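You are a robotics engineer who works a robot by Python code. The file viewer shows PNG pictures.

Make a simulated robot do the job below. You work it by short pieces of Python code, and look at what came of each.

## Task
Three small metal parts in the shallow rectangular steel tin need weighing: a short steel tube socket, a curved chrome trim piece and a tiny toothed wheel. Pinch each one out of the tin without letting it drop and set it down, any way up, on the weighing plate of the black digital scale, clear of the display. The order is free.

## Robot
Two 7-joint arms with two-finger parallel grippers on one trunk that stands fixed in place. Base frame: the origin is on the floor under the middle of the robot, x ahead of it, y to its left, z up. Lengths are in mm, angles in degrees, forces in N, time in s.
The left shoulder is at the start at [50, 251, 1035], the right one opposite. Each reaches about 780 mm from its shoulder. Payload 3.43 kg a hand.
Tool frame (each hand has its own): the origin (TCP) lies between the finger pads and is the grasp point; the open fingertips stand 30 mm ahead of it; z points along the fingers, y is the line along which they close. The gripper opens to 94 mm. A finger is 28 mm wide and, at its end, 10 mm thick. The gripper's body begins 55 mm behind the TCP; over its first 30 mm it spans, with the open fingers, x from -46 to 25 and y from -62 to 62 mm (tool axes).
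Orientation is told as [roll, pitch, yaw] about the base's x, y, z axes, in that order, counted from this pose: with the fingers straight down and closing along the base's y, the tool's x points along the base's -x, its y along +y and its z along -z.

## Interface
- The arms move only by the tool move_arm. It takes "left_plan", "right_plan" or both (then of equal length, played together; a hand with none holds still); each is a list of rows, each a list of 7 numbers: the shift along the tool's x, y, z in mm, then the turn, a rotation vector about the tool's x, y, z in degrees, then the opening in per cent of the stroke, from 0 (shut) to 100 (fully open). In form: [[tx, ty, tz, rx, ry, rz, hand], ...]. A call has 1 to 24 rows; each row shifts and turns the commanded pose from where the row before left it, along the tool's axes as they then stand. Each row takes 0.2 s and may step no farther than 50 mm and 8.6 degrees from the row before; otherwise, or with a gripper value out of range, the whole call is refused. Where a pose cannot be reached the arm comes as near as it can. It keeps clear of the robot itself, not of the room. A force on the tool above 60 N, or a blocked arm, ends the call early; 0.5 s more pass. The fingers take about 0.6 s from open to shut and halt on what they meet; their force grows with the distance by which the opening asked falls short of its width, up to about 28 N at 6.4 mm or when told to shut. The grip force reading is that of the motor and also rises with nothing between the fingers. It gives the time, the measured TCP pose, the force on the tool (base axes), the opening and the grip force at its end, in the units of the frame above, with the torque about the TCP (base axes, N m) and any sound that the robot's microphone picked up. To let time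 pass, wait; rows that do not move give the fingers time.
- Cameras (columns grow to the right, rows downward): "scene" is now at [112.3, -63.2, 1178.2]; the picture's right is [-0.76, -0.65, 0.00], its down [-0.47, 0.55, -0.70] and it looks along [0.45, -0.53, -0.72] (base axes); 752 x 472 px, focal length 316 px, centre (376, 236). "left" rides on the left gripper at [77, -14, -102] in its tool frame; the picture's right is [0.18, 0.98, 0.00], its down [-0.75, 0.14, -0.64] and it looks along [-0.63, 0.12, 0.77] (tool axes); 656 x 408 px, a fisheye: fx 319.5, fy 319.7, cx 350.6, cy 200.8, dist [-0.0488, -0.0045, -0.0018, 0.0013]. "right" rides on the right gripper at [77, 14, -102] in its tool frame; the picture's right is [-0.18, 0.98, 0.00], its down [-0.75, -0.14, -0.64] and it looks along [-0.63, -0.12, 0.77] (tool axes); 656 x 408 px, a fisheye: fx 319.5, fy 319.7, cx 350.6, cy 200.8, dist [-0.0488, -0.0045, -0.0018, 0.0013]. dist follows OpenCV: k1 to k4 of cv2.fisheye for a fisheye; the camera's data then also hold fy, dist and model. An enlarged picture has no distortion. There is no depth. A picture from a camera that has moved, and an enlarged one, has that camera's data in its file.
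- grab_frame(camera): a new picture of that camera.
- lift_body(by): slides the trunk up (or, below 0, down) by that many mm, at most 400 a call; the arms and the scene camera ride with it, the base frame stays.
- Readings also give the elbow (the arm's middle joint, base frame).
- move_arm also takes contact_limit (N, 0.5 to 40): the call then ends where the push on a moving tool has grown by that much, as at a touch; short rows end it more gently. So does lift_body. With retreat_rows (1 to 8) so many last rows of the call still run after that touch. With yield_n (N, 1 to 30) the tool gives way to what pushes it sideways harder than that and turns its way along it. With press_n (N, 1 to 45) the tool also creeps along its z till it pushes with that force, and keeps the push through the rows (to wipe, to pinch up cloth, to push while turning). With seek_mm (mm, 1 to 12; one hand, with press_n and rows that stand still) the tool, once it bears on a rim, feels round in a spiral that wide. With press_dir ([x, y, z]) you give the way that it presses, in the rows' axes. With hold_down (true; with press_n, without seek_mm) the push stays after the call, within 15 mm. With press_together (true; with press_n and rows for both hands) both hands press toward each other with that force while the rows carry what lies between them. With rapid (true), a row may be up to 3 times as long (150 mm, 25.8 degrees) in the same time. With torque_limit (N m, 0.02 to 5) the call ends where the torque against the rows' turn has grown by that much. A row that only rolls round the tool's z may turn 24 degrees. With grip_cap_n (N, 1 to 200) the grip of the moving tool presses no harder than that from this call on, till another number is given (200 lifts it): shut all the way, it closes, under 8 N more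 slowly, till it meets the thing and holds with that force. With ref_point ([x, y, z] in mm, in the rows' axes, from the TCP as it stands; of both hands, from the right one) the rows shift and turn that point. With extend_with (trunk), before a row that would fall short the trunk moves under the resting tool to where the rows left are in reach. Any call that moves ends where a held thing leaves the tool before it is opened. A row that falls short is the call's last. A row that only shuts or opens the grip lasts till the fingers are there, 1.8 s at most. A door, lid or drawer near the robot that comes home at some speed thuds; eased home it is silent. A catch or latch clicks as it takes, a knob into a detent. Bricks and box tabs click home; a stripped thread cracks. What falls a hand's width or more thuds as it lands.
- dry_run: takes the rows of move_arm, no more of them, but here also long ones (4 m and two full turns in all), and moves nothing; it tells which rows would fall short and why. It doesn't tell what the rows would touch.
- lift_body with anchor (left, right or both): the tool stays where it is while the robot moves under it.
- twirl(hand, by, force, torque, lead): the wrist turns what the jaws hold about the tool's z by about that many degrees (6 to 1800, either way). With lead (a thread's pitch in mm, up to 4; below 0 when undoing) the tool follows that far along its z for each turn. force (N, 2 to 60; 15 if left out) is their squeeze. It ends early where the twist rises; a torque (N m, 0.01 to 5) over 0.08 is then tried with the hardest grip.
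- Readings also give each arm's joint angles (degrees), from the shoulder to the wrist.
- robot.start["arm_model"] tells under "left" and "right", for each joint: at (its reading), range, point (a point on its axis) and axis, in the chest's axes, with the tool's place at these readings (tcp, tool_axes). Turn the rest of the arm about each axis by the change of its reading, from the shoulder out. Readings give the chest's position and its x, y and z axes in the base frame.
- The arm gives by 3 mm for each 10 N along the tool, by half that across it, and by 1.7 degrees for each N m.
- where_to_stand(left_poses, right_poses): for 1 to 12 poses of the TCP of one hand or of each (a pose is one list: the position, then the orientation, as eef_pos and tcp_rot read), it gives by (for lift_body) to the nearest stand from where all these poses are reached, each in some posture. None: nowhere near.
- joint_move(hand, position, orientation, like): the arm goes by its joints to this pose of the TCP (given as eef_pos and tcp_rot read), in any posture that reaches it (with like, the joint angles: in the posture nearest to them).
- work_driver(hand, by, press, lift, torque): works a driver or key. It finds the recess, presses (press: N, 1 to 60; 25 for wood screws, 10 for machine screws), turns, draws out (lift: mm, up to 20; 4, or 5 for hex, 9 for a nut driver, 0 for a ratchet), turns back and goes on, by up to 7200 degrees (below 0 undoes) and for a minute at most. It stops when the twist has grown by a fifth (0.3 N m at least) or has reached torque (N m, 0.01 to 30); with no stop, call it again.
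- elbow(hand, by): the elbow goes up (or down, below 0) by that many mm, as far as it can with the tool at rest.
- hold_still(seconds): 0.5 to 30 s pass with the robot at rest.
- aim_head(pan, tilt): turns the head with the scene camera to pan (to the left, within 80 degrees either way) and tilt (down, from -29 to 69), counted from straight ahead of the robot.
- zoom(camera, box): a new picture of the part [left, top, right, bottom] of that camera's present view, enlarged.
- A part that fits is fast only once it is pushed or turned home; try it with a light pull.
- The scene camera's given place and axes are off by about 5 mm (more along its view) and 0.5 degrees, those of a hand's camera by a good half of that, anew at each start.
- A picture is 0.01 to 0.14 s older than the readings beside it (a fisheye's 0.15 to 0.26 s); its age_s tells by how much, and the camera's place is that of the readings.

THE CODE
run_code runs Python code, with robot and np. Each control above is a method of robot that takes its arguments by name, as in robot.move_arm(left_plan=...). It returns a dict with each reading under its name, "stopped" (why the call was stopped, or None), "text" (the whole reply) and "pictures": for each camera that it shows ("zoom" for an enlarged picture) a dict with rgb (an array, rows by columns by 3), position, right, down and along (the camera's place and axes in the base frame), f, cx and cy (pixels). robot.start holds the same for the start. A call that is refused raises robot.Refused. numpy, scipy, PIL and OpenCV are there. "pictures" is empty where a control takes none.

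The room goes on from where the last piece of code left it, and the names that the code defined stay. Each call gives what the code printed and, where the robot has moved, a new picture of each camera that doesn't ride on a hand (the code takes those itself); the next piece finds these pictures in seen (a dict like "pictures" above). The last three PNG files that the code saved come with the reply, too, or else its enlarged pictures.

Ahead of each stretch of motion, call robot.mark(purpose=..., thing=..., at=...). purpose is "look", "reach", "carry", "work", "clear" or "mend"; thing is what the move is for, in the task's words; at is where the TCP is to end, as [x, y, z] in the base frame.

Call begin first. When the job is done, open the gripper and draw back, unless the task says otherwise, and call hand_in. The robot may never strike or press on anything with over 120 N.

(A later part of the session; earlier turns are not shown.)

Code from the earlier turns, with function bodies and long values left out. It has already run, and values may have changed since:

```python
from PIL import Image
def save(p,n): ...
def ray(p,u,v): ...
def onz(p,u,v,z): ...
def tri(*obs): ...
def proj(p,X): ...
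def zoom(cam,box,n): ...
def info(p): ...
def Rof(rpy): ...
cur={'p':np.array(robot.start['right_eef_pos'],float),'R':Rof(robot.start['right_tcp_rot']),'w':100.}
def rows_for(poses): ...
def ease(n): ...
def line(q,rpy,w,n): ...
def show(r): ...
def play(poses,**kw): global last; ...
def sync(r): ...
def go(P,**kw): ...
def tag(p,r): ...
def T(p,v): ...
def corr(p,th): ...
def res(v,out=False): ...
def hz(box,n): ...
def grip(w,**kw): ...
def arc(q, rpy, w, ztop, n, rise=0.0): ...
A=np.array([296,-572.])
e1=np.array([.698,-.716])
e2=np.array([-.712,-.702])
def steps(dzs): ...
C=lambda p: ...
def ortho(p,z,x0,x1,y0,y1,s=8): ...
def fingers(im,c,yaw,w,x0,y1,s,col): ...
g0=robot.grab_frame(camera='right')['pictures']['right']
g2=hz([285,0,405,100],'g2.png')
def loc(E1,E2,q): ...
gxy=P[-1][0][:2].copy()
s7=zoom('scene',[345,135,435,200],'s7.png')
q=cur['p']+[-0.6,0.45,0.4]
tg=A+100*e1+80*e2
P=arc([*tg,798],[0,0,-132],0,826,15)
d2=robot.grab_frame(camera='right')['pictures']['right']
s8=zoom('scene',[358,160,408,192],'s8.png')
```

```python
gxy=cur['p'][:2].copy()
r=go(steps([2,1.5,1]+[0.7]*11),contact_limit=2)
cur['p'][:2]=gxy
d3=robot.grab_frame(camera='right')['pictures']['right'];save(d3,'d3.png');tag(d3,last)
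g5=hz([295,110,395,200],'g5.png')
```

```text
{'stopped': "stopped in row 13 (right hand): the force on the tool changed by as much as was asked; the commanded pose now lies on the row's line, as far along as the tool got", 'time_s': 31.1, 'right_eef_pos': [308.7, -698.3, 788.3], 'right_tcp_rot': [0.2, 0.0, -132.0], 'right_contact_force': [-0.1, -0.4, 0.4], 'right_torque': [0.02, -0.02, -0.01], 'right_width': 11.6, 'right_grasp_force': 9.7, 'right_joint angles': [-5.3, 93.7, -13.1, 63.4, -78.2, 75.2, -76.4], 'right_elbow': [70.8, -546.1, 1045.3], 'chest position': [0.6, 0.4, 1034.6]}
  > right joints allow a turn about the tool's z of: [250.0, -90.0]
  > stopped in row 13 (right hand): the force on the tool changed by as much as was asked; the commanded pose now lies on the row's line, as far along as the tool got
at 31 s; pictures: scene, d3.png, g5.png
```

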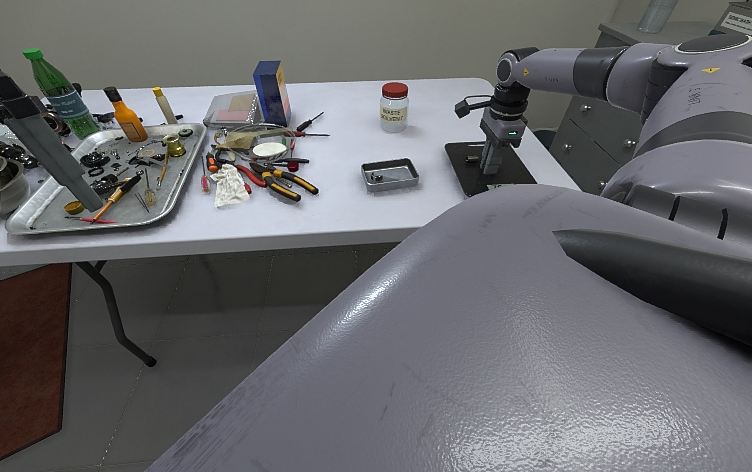

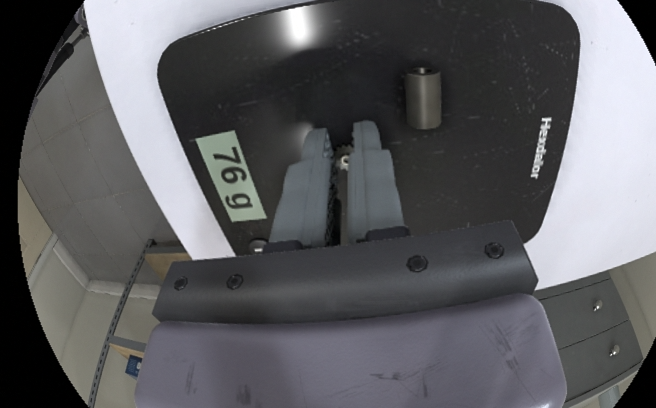

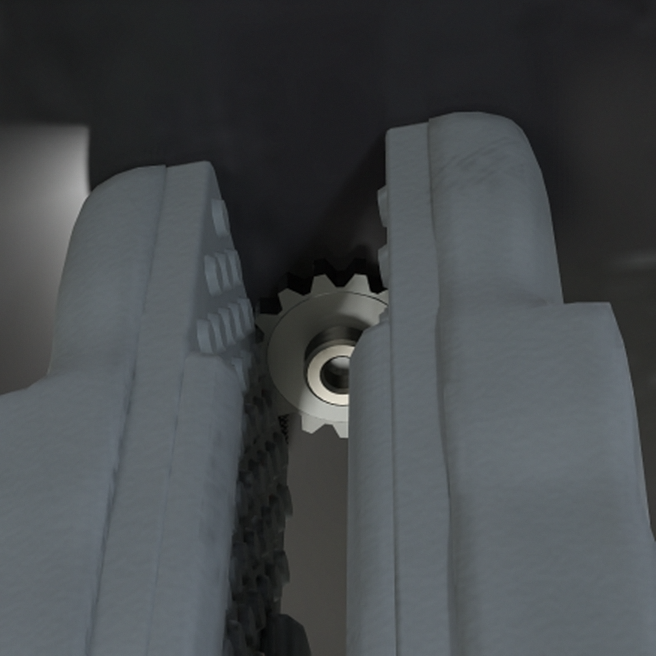

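```python
robot.mark(purpose='clear',thing='tiny toothed wheel',at=[*map(float,tg.round(1)),820])
r=play([(cur['p'].copy(),cur['R'].copy(),w) for w in(17,26)])
d3=robot.grab_frame(camera='right')['pictures']['right'];save(d3,'d3.png');tag(d3,last)
outl=np.array([onz(C(g2),*q,758)[:2] for q in[(202,412),(170,365),(138,312),(123,260),(122,210),(130,150),(155,95),(195,52),(235,35),(280,38),(330,66),(392,112),(382,133)]])
walls=[((535,-528),(.814,-.581)),((535,-514),(.603,.798))]
for yaw in(-100,-105,-110,-115,-120,-126):
    R=Rof([0,0,yaw]);t=R[:2,0];c=R[:2,1];s=outl@c;i,j=s.argmin(),s.argmax();d=outl[j]-outl[i]
    ctr=(outl[i]+outl[j])/2
    cs=[ctr+c*(np.ptp(s)/2+14)+t*x for x in(-14,14)]
    print(yaw,ctr.round(1),'w',np.ptp(s).round(1),'mis',np.degrees(np.arctan2(d@t,d@c)).round(0),'clear',[round(min(-(q-np.array(o))@np.array(n) for q in cs),1) for o,n in walls])
print([onz(C(g0),*q,768).round(1) for q in[(422,10),(430,100),(434,170),(208,10),(235,100)]])
```

```text
{'stopped': None, 'time_s': 32.1, 'right_eef_pos': [308.8, -698.3, 788.4], 'right_tcp_rot': [0.2, 0.0, -132.0], 'right_contact_force': [-0.1, 0.7, 0.5], 'right_mean force': [-0.07, -0.07, -0.01], 'right_torque': [0.03, 0.0, 0.01], 'right_width': 24.7, 'right_grasp_force': 0.0, 'right_joint angles': [-5.3, 93.7, -13.2, 63.4, -78.2, 75.1, -76.4], 'right_elbow': [70.8, -546.1, 1045.3], 'chest position': [0.6, 0.4, 1034.6]}
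  > right joints allow a turn about the tool's z of: [250.0, -90.0]
-100 [ 496.2 -529. ] w 25.1 mis 16.0 clear [np.float64(1.0), np.float64(10.8)]
-105 [ 496.7 -526.9] w 24.4 mis 11.0 clear [np.float64(2.3), np.float64(10.6)]
-110 [ 497.4 -524.8] w 24.1 mis 6.0 clear [np.float64(3.6), np.float64(10.2)]
-115 [ 497.4 -524.8] w 23.8 mis 11.0 clear [np.float64(4.4), np.float64(12.2)]
-120 [ 497.4 -524.8] w 23.3 mis 16.0 clear [np.float64(5.6), np.float64(14.2)]
-126 [ 498.5 -523.3] w 22.6 mis 13.0 clear [np.float64(7.1), np.float64(14.9)]
[array([ 527.3, -543.5,  768. ]), array([ 503.7, -574. ,  768. ]), array([ 482.3, -602.8,  768. ]), array([ 475.3, -480.5,  768. ]), array([ 449.4, -513.5,  768. ])]
at 32 s; pictures: scene, d3.png
```

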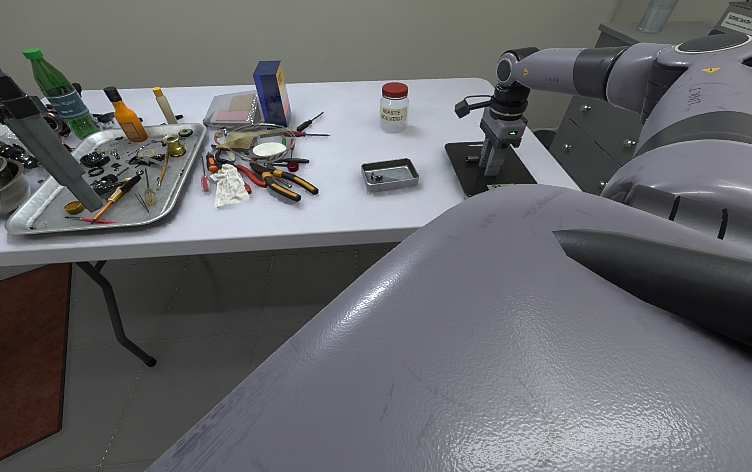

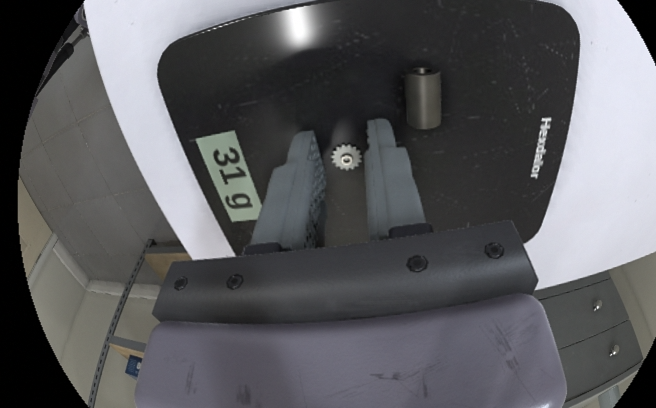

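```python
robot.mark(purpose='reach',thing='curved chrome trim piece',at=[497.6,-524.5,778])
P=arc([498.6,-524.6,808],[0,0,-114],35,838,15)
print(np.round([p for p,_,_ in P]))
r=go(P)
k1=hz([255,45,435,225],'k1.png')
s9=zoom('scene',[345,135,435,200],'s9.png');s9['cam']='scene'
im=ortho(C(k1),758.3,460,550,-570,-480,7);fingers(im,k1['pt'][:2],last['right_tcp_rot'][2],k1['w'],460,-480,7,(0,255,0))
im2=ortho(C(k1),768,460,550,-570,-480,7);fingers(im2,k1['pt'][:2],last['right_tcp_rot'][2],k1['w'],460,-480,7,(0,255,0))
Image.fromarray(np.hstack([im,im2])).save('o.png')
```

```text
[[ 309. -700.  796.]
 [ 309. -700.  807.]
 [ 309. -699.  819.]
 [ 318. -691.  831.]
 [ 336. -674.  837.]
 [ 358. -655.  838.]
 [ 380. -634.  838.]
 [ 402. -614.  838.]
 [ 424. -594.  838.]
 [ 445. -574.  838.]
 [ 465. -555.  838.]
 [ 483. -539.  834.]
 [ 495. -528.  826.]
 [ 499. -525.  816.]
 [ 499. -525.  808.]]
{'stopped': None, 'time_s': 35.6, 'right_eef_pos': [498.3, -524.5, 808.6], 'right_tcp_rot': [0.0, -0.1, -114.4], 'right_contact_force': [0.3, 0.2, 0.4], 'right_torque': [-0.02, 0.01, -0.01], 'right_width': 31.6, 'right_grasp_force': 0.0, 'right_joint angles': [-63.4, 130.3, 26.6, 60.7, -51.3, 65.0, -73.2], 'right_elbow': [237.3, -472.1, 1106.0], 'chest position': [0.6, 0.5, 1034.6]}
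  > right joints allow a turn about the tool's z of: [260.0, -100.0]
at 36 s; pictures: scene, k1.png, s9.png, o.png
```

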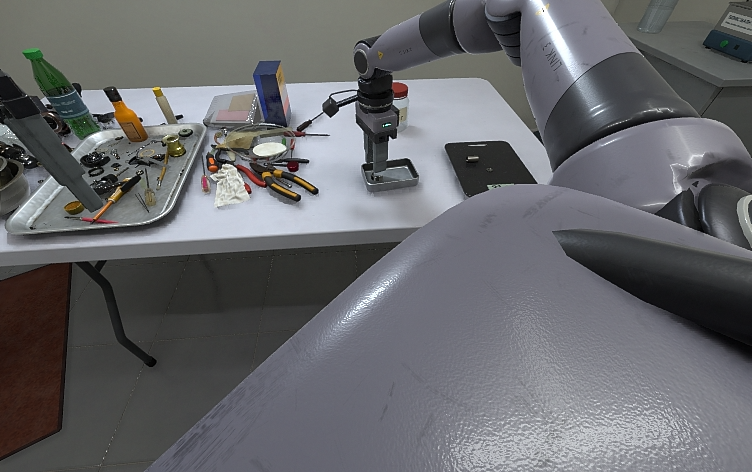

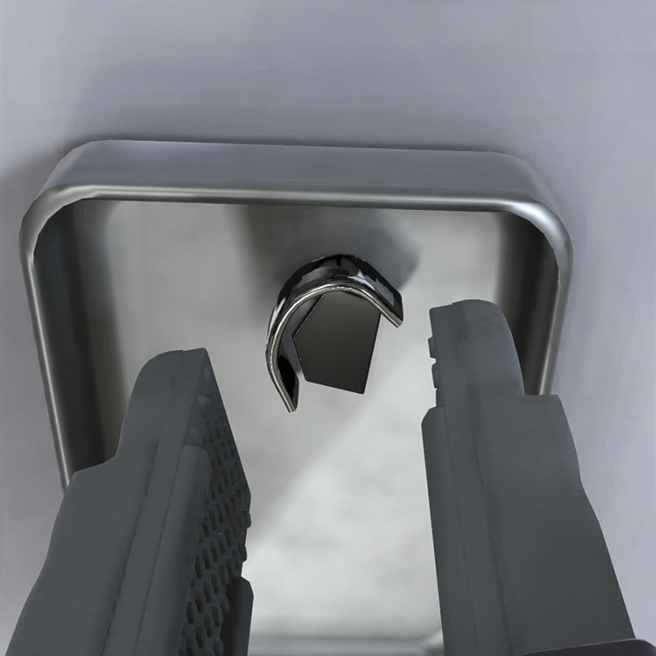

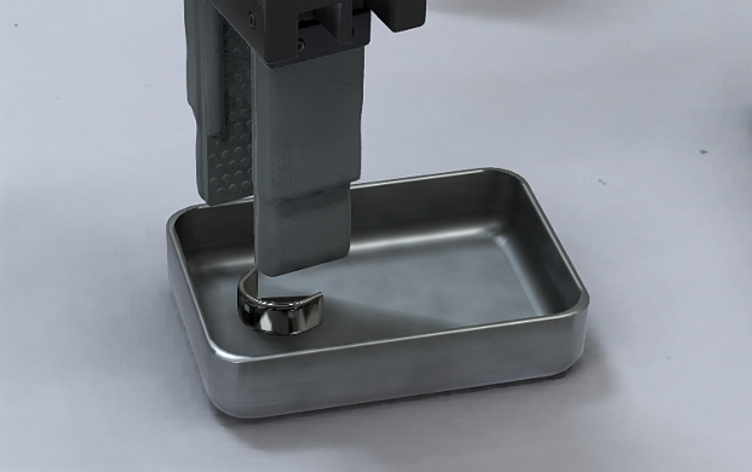

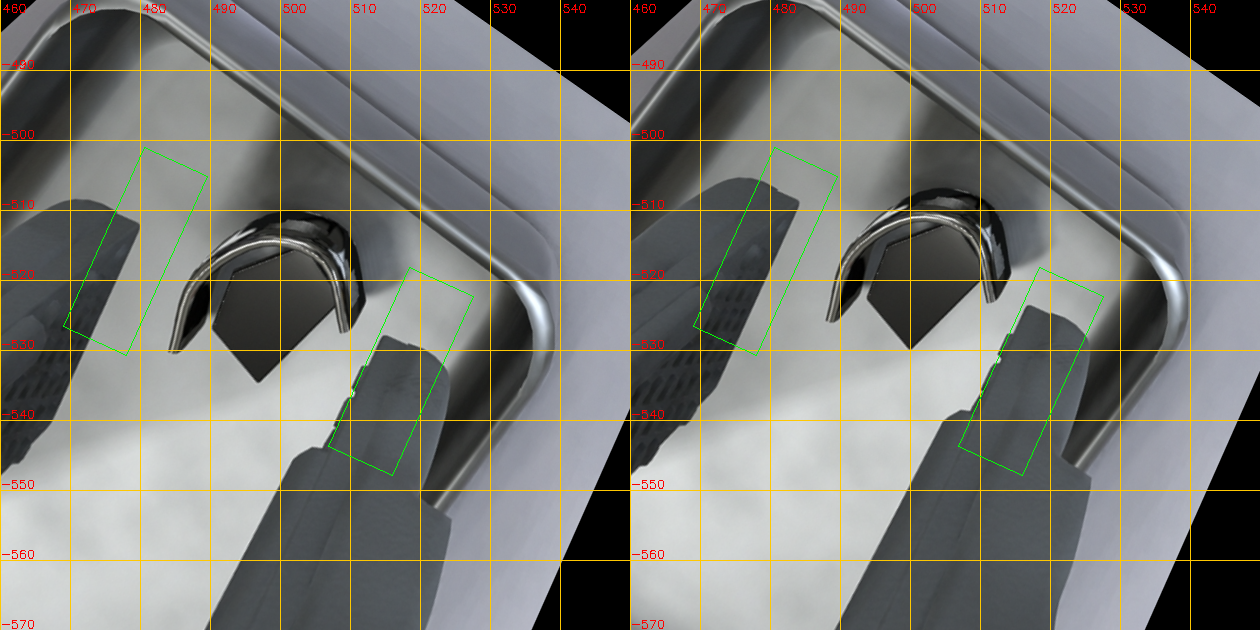

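```python
r=go(line([498.8,-524.4,777.5],[0,0,-114],35,7),contact_limit=3)
k2=hz([255,45,435,225],'k2.png')
s9=zoom('scene',[345,135,435,200],'s9.png');s9['cam']='scene'
```

```text
{'stopped': None, 'time_s': 37.5, 'right_eef_pos': [497.6, -523.8, 776.6], 'right_tcp_rot': [0.0, -0.1, -114.4], 'right_contact_force': [-1.0, -1.2, -0.1], 'right_torque': [0.04, -0.02, 0.01], 'right_width': 31.6, 'right_grasp_force': 0.0, 'right_joint angles': [-66.8, 133.0, 21.8, 59.3, -45.0, 59.5, -75.9], 'right_elbow': [249.9, -464.5, 1100.1], 'chest position': [0.5, 0.3, 1035.5]}
  > right joints allow a turn about the tool's z of: [260.0, -90.0]
at 38 s; pictures: scene, k2.png, s9.png
```

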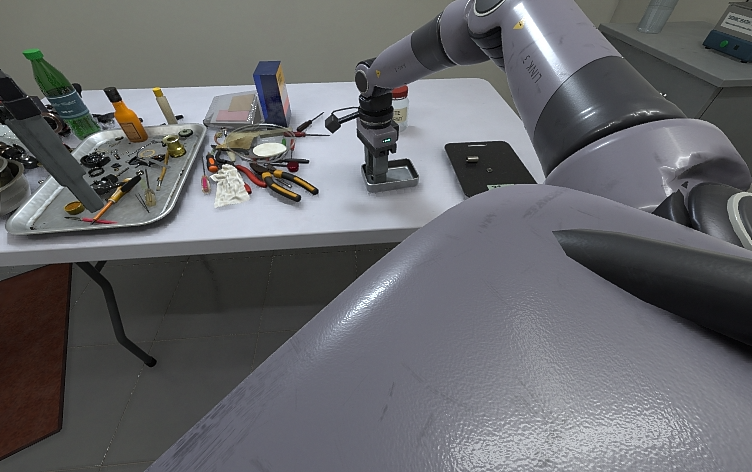

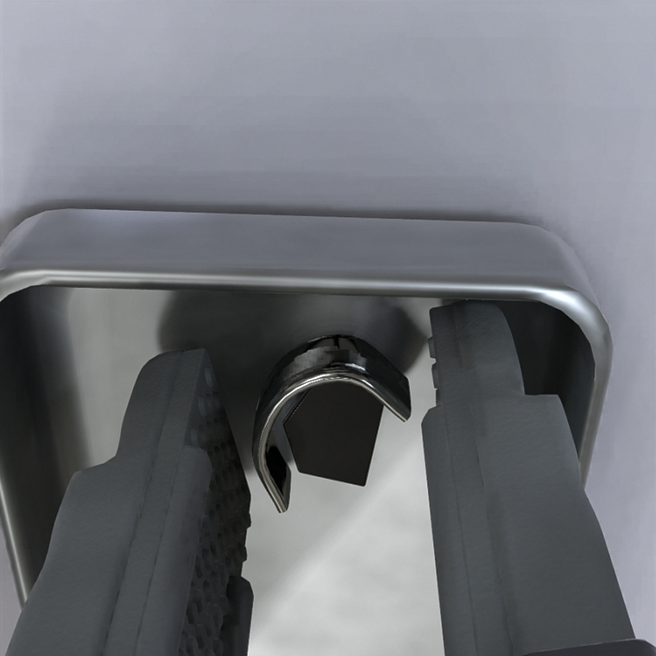

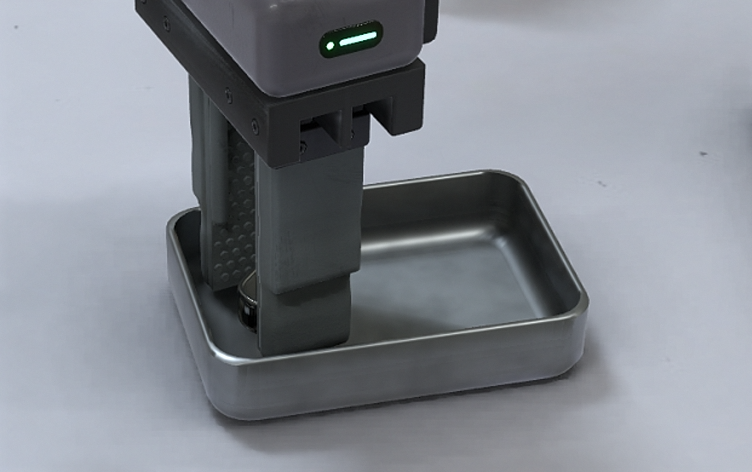

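```python
r=play([(cur['p'].copy(),cur['R'].copy(),0)],grip_cap_n=10)
k3=hz([255,45,435,225],'k3.png')
tt=A+130*e1+114*e2;print(tt)
P=arc([*tt,800],[0,0,-132],0,836,17)
print(np.round([p for p,_,_ in P]))
print(robot.dry_run(right_plan=rows_for(P+[(np.r_[tt,786],P[-1][1],0)]))['text'])
```

```text
{'stopped': None, 'time_s': 38.6, 'right_eef_pos': [497.7, -523.6, 776.6], 'right_tcp_rot': [0.0, -0.2, -114.4], 'right_contact_force': [-0.4, -0.2, 0.3], 'right_mean force': [-0.2, -0.09, 0.03], 'right_torque': [0.01, -0.02, 0.04], 'right_width': 24.1, 'right_grasp_force': 7.8, 'right_joint angles': [-66.8, 133.0, 21.8, 59.3, -45.0, 59.6, -75.9], 'right_elbow': [249.9, -464.5, 1100.1], 'chest position': [0.6, 0.4, 1035.4]}
  > right joints allow a turn about the tool's z of: [260.0, -90.0]
[ 305.572 -745.108]
[[ 499. -524.  786.]
 [ 499. -524.  796.]
 [ 499. -524.  808.]
 [ 497. -527.  822.]
 [ 484. -541.  832.]
 [ 466. -562.  836.]
 [ 446. -584.  836.]
 [ 426. -608.  836.]
 [ 405. -631.  836.]
 [ 385. -655.  836.]
 [ 365. -677.  836.]
 [ 346. -699.  836.]
 [ 328. -719.  835.]
 [ 314. -736.  829.]
 [ 306. -744.  818.]
 [ 306. -745.  808.]
 [ 306. -745.  800.]]
every row is in reach
at 39 s; pictures: scene, k3.png
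```

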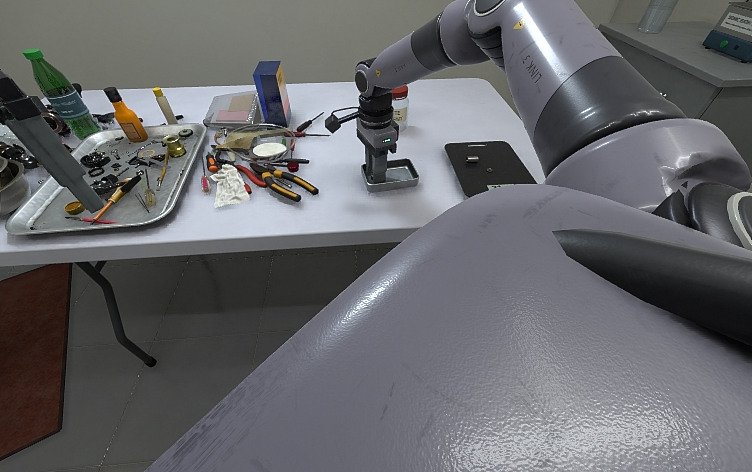

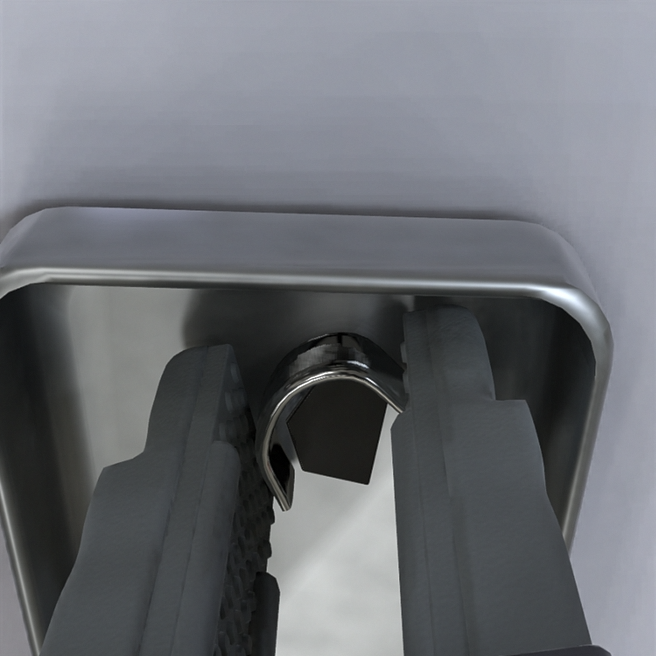

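```python
robot.mark(purpose='carry',thing='curved chrome trim piece',at=[*map(float,tt.round(1)),791])
r=go(P)
d4=robot.grab_frame(camera='right')['pictures']['right'];save(d4,'d4.png');tag(d4,last)
k4=hz([255,45,435,225],'k4.png')
s9=zoom('scene',[345,110,545,210],'s9.png');s9['cam']='scene'
```

```text
{'stopped': None, 'time_s': 42.4, 'right_eef_pos': [303.3, -745.9, 800.4], 'right_tcp_rot': [0.3, 0.0, -132.1], 'right_contact_force': [-0.1, 0.1, -0.3], 'right_torque': [0.02, -0.01, 0.0], 'right_width': 24.0, 'right_grasp_force': 8.2, 'right_joint angles': [-45.3, 104.4, 5.6, 45.4, -52.4, 70.2, -92.7], 'right_elbow': [119.6, -538.0, 1076.1], 'chest position': [0.6, 0.4, 1035.4]}
  > right joints allow a turn about the tool's z of: [290.0, -80.0]
at 42 s; pictures: scene, d4.png, k4.png, s9.png
```

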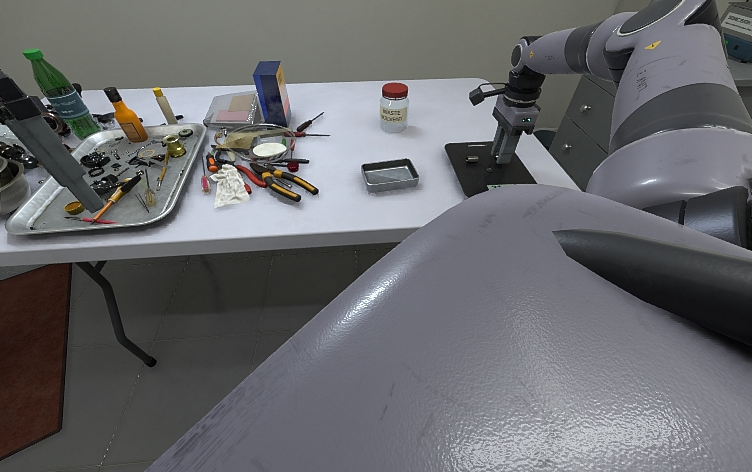

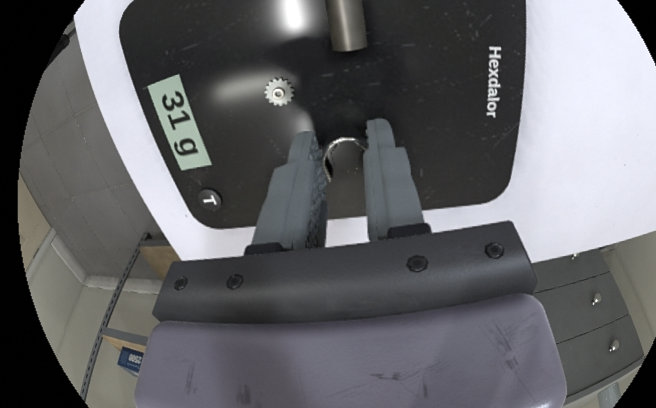

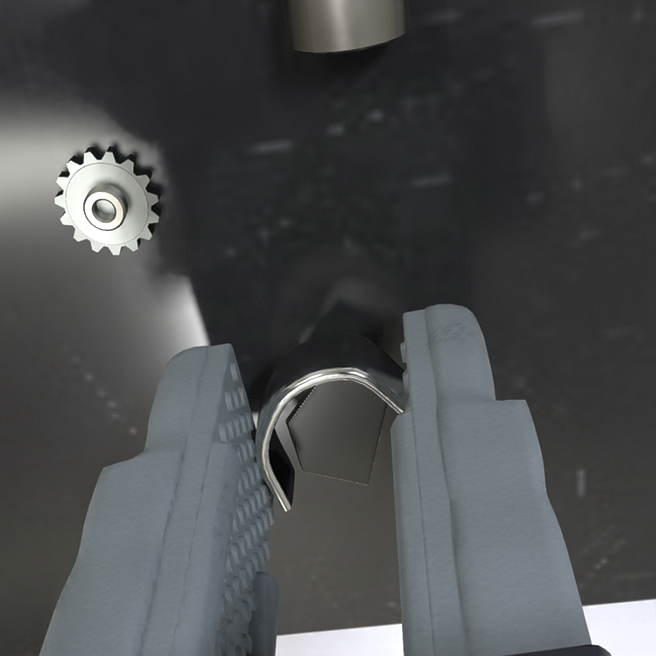

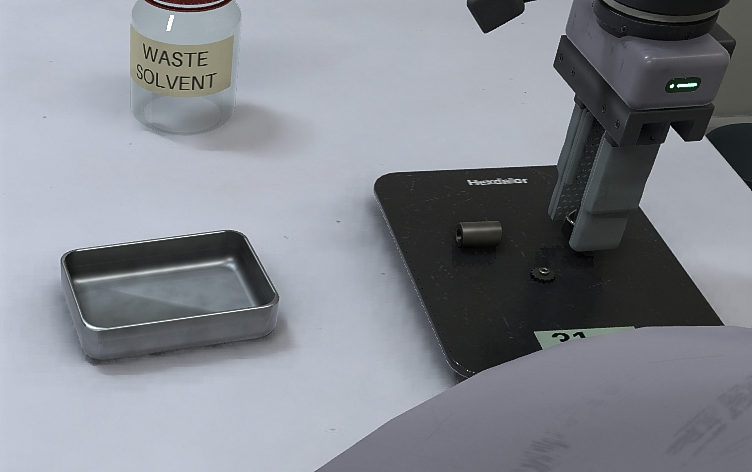

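```python
gxy=cur['p'][:2].copy()
r=go(steps([2.5,2,1.5,1]+[0.7]*10),contact_limit=2)
cur['p'][:2]=gxy
d5=robot.grab_frame(camera='right')['pictures']['right'];save(d5,'d5.png');tag(d5,last)
k5=hz([255,45,435,225],'k5.png')
```

```text
{'stopped': "stopped in row 10 (right hand): the force on the tool changed by as much as was asked; the commanded pose now lies on the row's line, as far along as the tool got", 'time_s': 44.9, 'right_eef_pos': [303.3, -743.8, 789.8], 'right_tcp_rot': [0.3, 0.0, -132.1], 'right_contact_force': [-0.3, -0.4, -0.9], 'right_torque': [0.02, -0.01, 0.01], 'right_width': 24.0, 'right_grasp_force': 8.3, 'right_joint angles': [-48.5, 104.5, 6.9, 45.1, -51.0, 68.9, -93.0], 'right_elbow': [120.5, -541.4, 1074.3], 'chest position': [0.6, 0.4, 1035.4]}
  > right joints allow a turn about the tool's z of: [290.0, -80.0]
  > stopped in row 10 (right hand): the force on the tool changed by as much as was asked; the commanded pose now lies on the row's line, as far along as the tool got
at 45 s; pictures: scene, d5.png, k5.png
```

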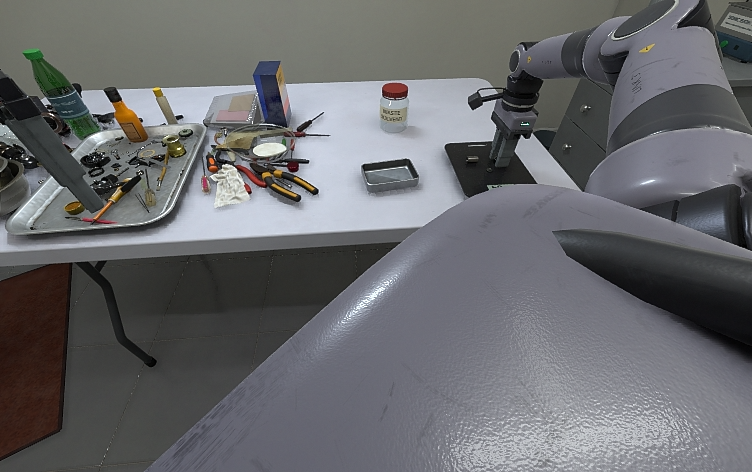

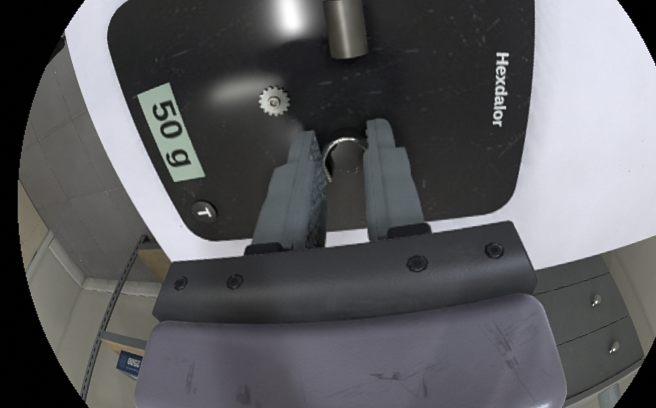

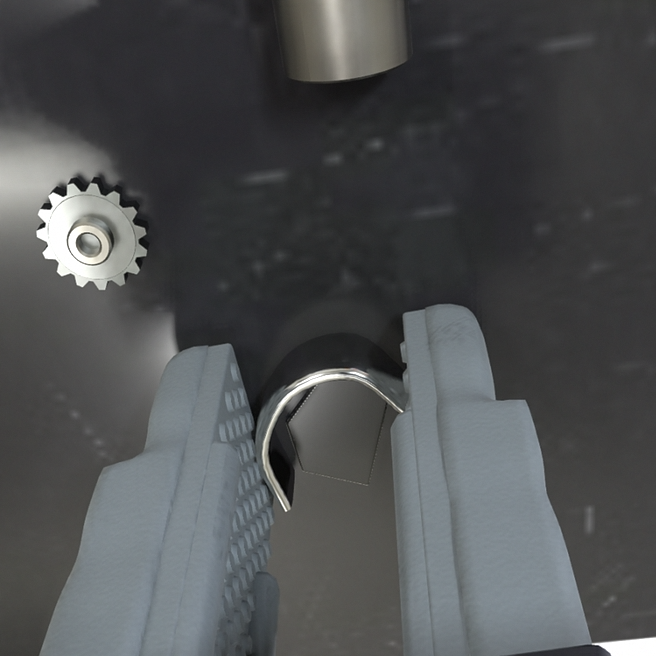

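```python
p0=cur['p'].copy();R=cur['R'].copy()
offs=[([0,0,0],31),([0,0,0],39),([0,0,0],39),([0,0,6],39),([0,0,18],39),([0,0,36],45),([2,6,60],60),([6,18,86],80),([11,33,108],100),([14,43,122],100),([15,46,127],100)]
P=[(p0+np.array(o,float),R,w) for o,w in offs]
robot.mark(purpose='clear',thing='curved chrome trim piece',at=[*map(float,P[-1][0].round(1))])
r=play(P[:2])
assert r['right_width']>31
r=go(P[3:])
d6=robot.grab_frame(camera='right')['pictures']['right'];save(d6,'d6.png');tag(d6,last)
s10=zoom('scene',[430,120,560,210],'s10.png')
```

```text
{'stopped': None, 'time_s': 45.6, 'right_eef_pos': [303.3, -743.8, 789.8], 'right_tcp_rot': [0.3, 0.0, -132.1], 'right_contact_force': [-0.3, -0.7, 0.3], 'right_mean force': [0.14, 0.05, -0.06], 'right_torque': [0.0, 0.01, -0.02], 'right_width': 36.5, 'right_grasp_force': 0.1, 'right_joint angles': [-48.5, 104.5, 6.9, 45.1, -51.0, 68.9, -93.0], 'right_elbow': [120.5, -541.4, 1074.3], 'chest position': [0.6, 0.4, 1035.4]}
  > right joints allow a turn about the tool's z of: [290.0, -80.0]
{'stopped': None, 'time_s': 47.7, 'right_eef_pos': [318.9, -697.4, 917.7], 'right_tcp_rot': [0.2, 0.2, -132.0], 'right_contact_force': [-0.1, 0.1, 1.0], 'right_torque': [-0.02, 0.0, -0.02], 'right_width': 94.1, 'right_grasp_force': 0.0, 'right_joint angles': [-8.3, 110.9, -12.6, 60.5, -61.2, 82.7, -80.1], 'right_elbow': [86.4, -533.1, 1135.7], 'chest position': [0.6, 0.3, 1035.4]}
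  > right joints allow a turn about the tool's z of: [290.0, -90.0]
at 48 s; pictures: scene, d6.png, s10.png
```

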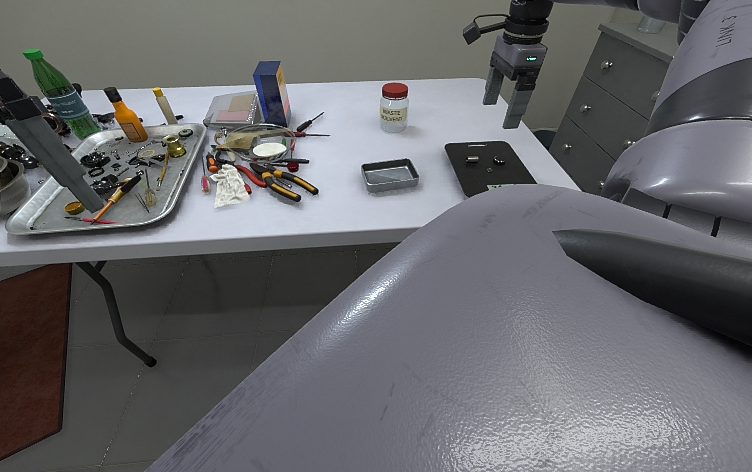

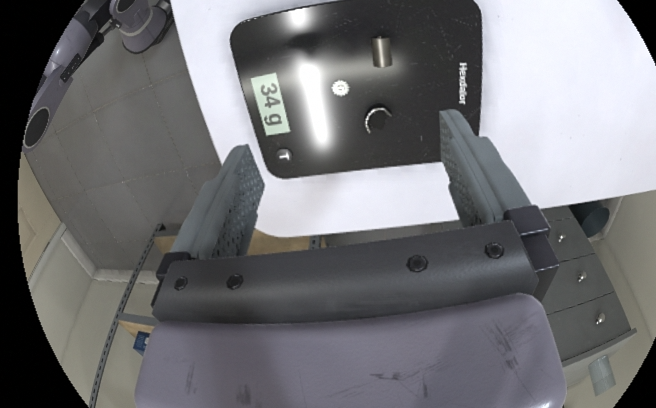

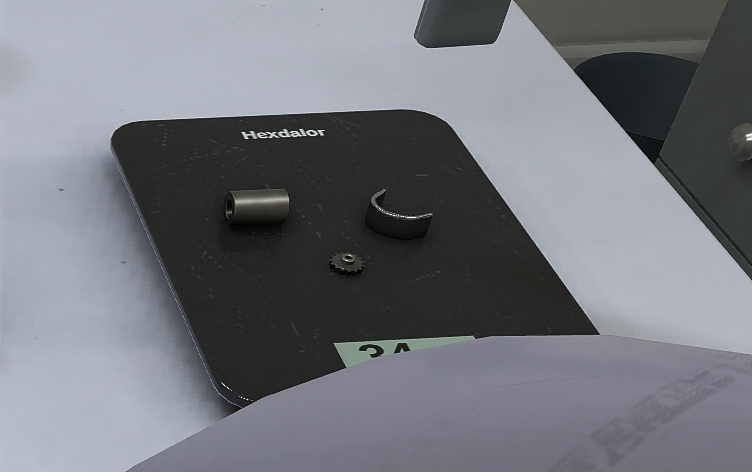

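Request:
hand_in()

```text
Handed in.
```

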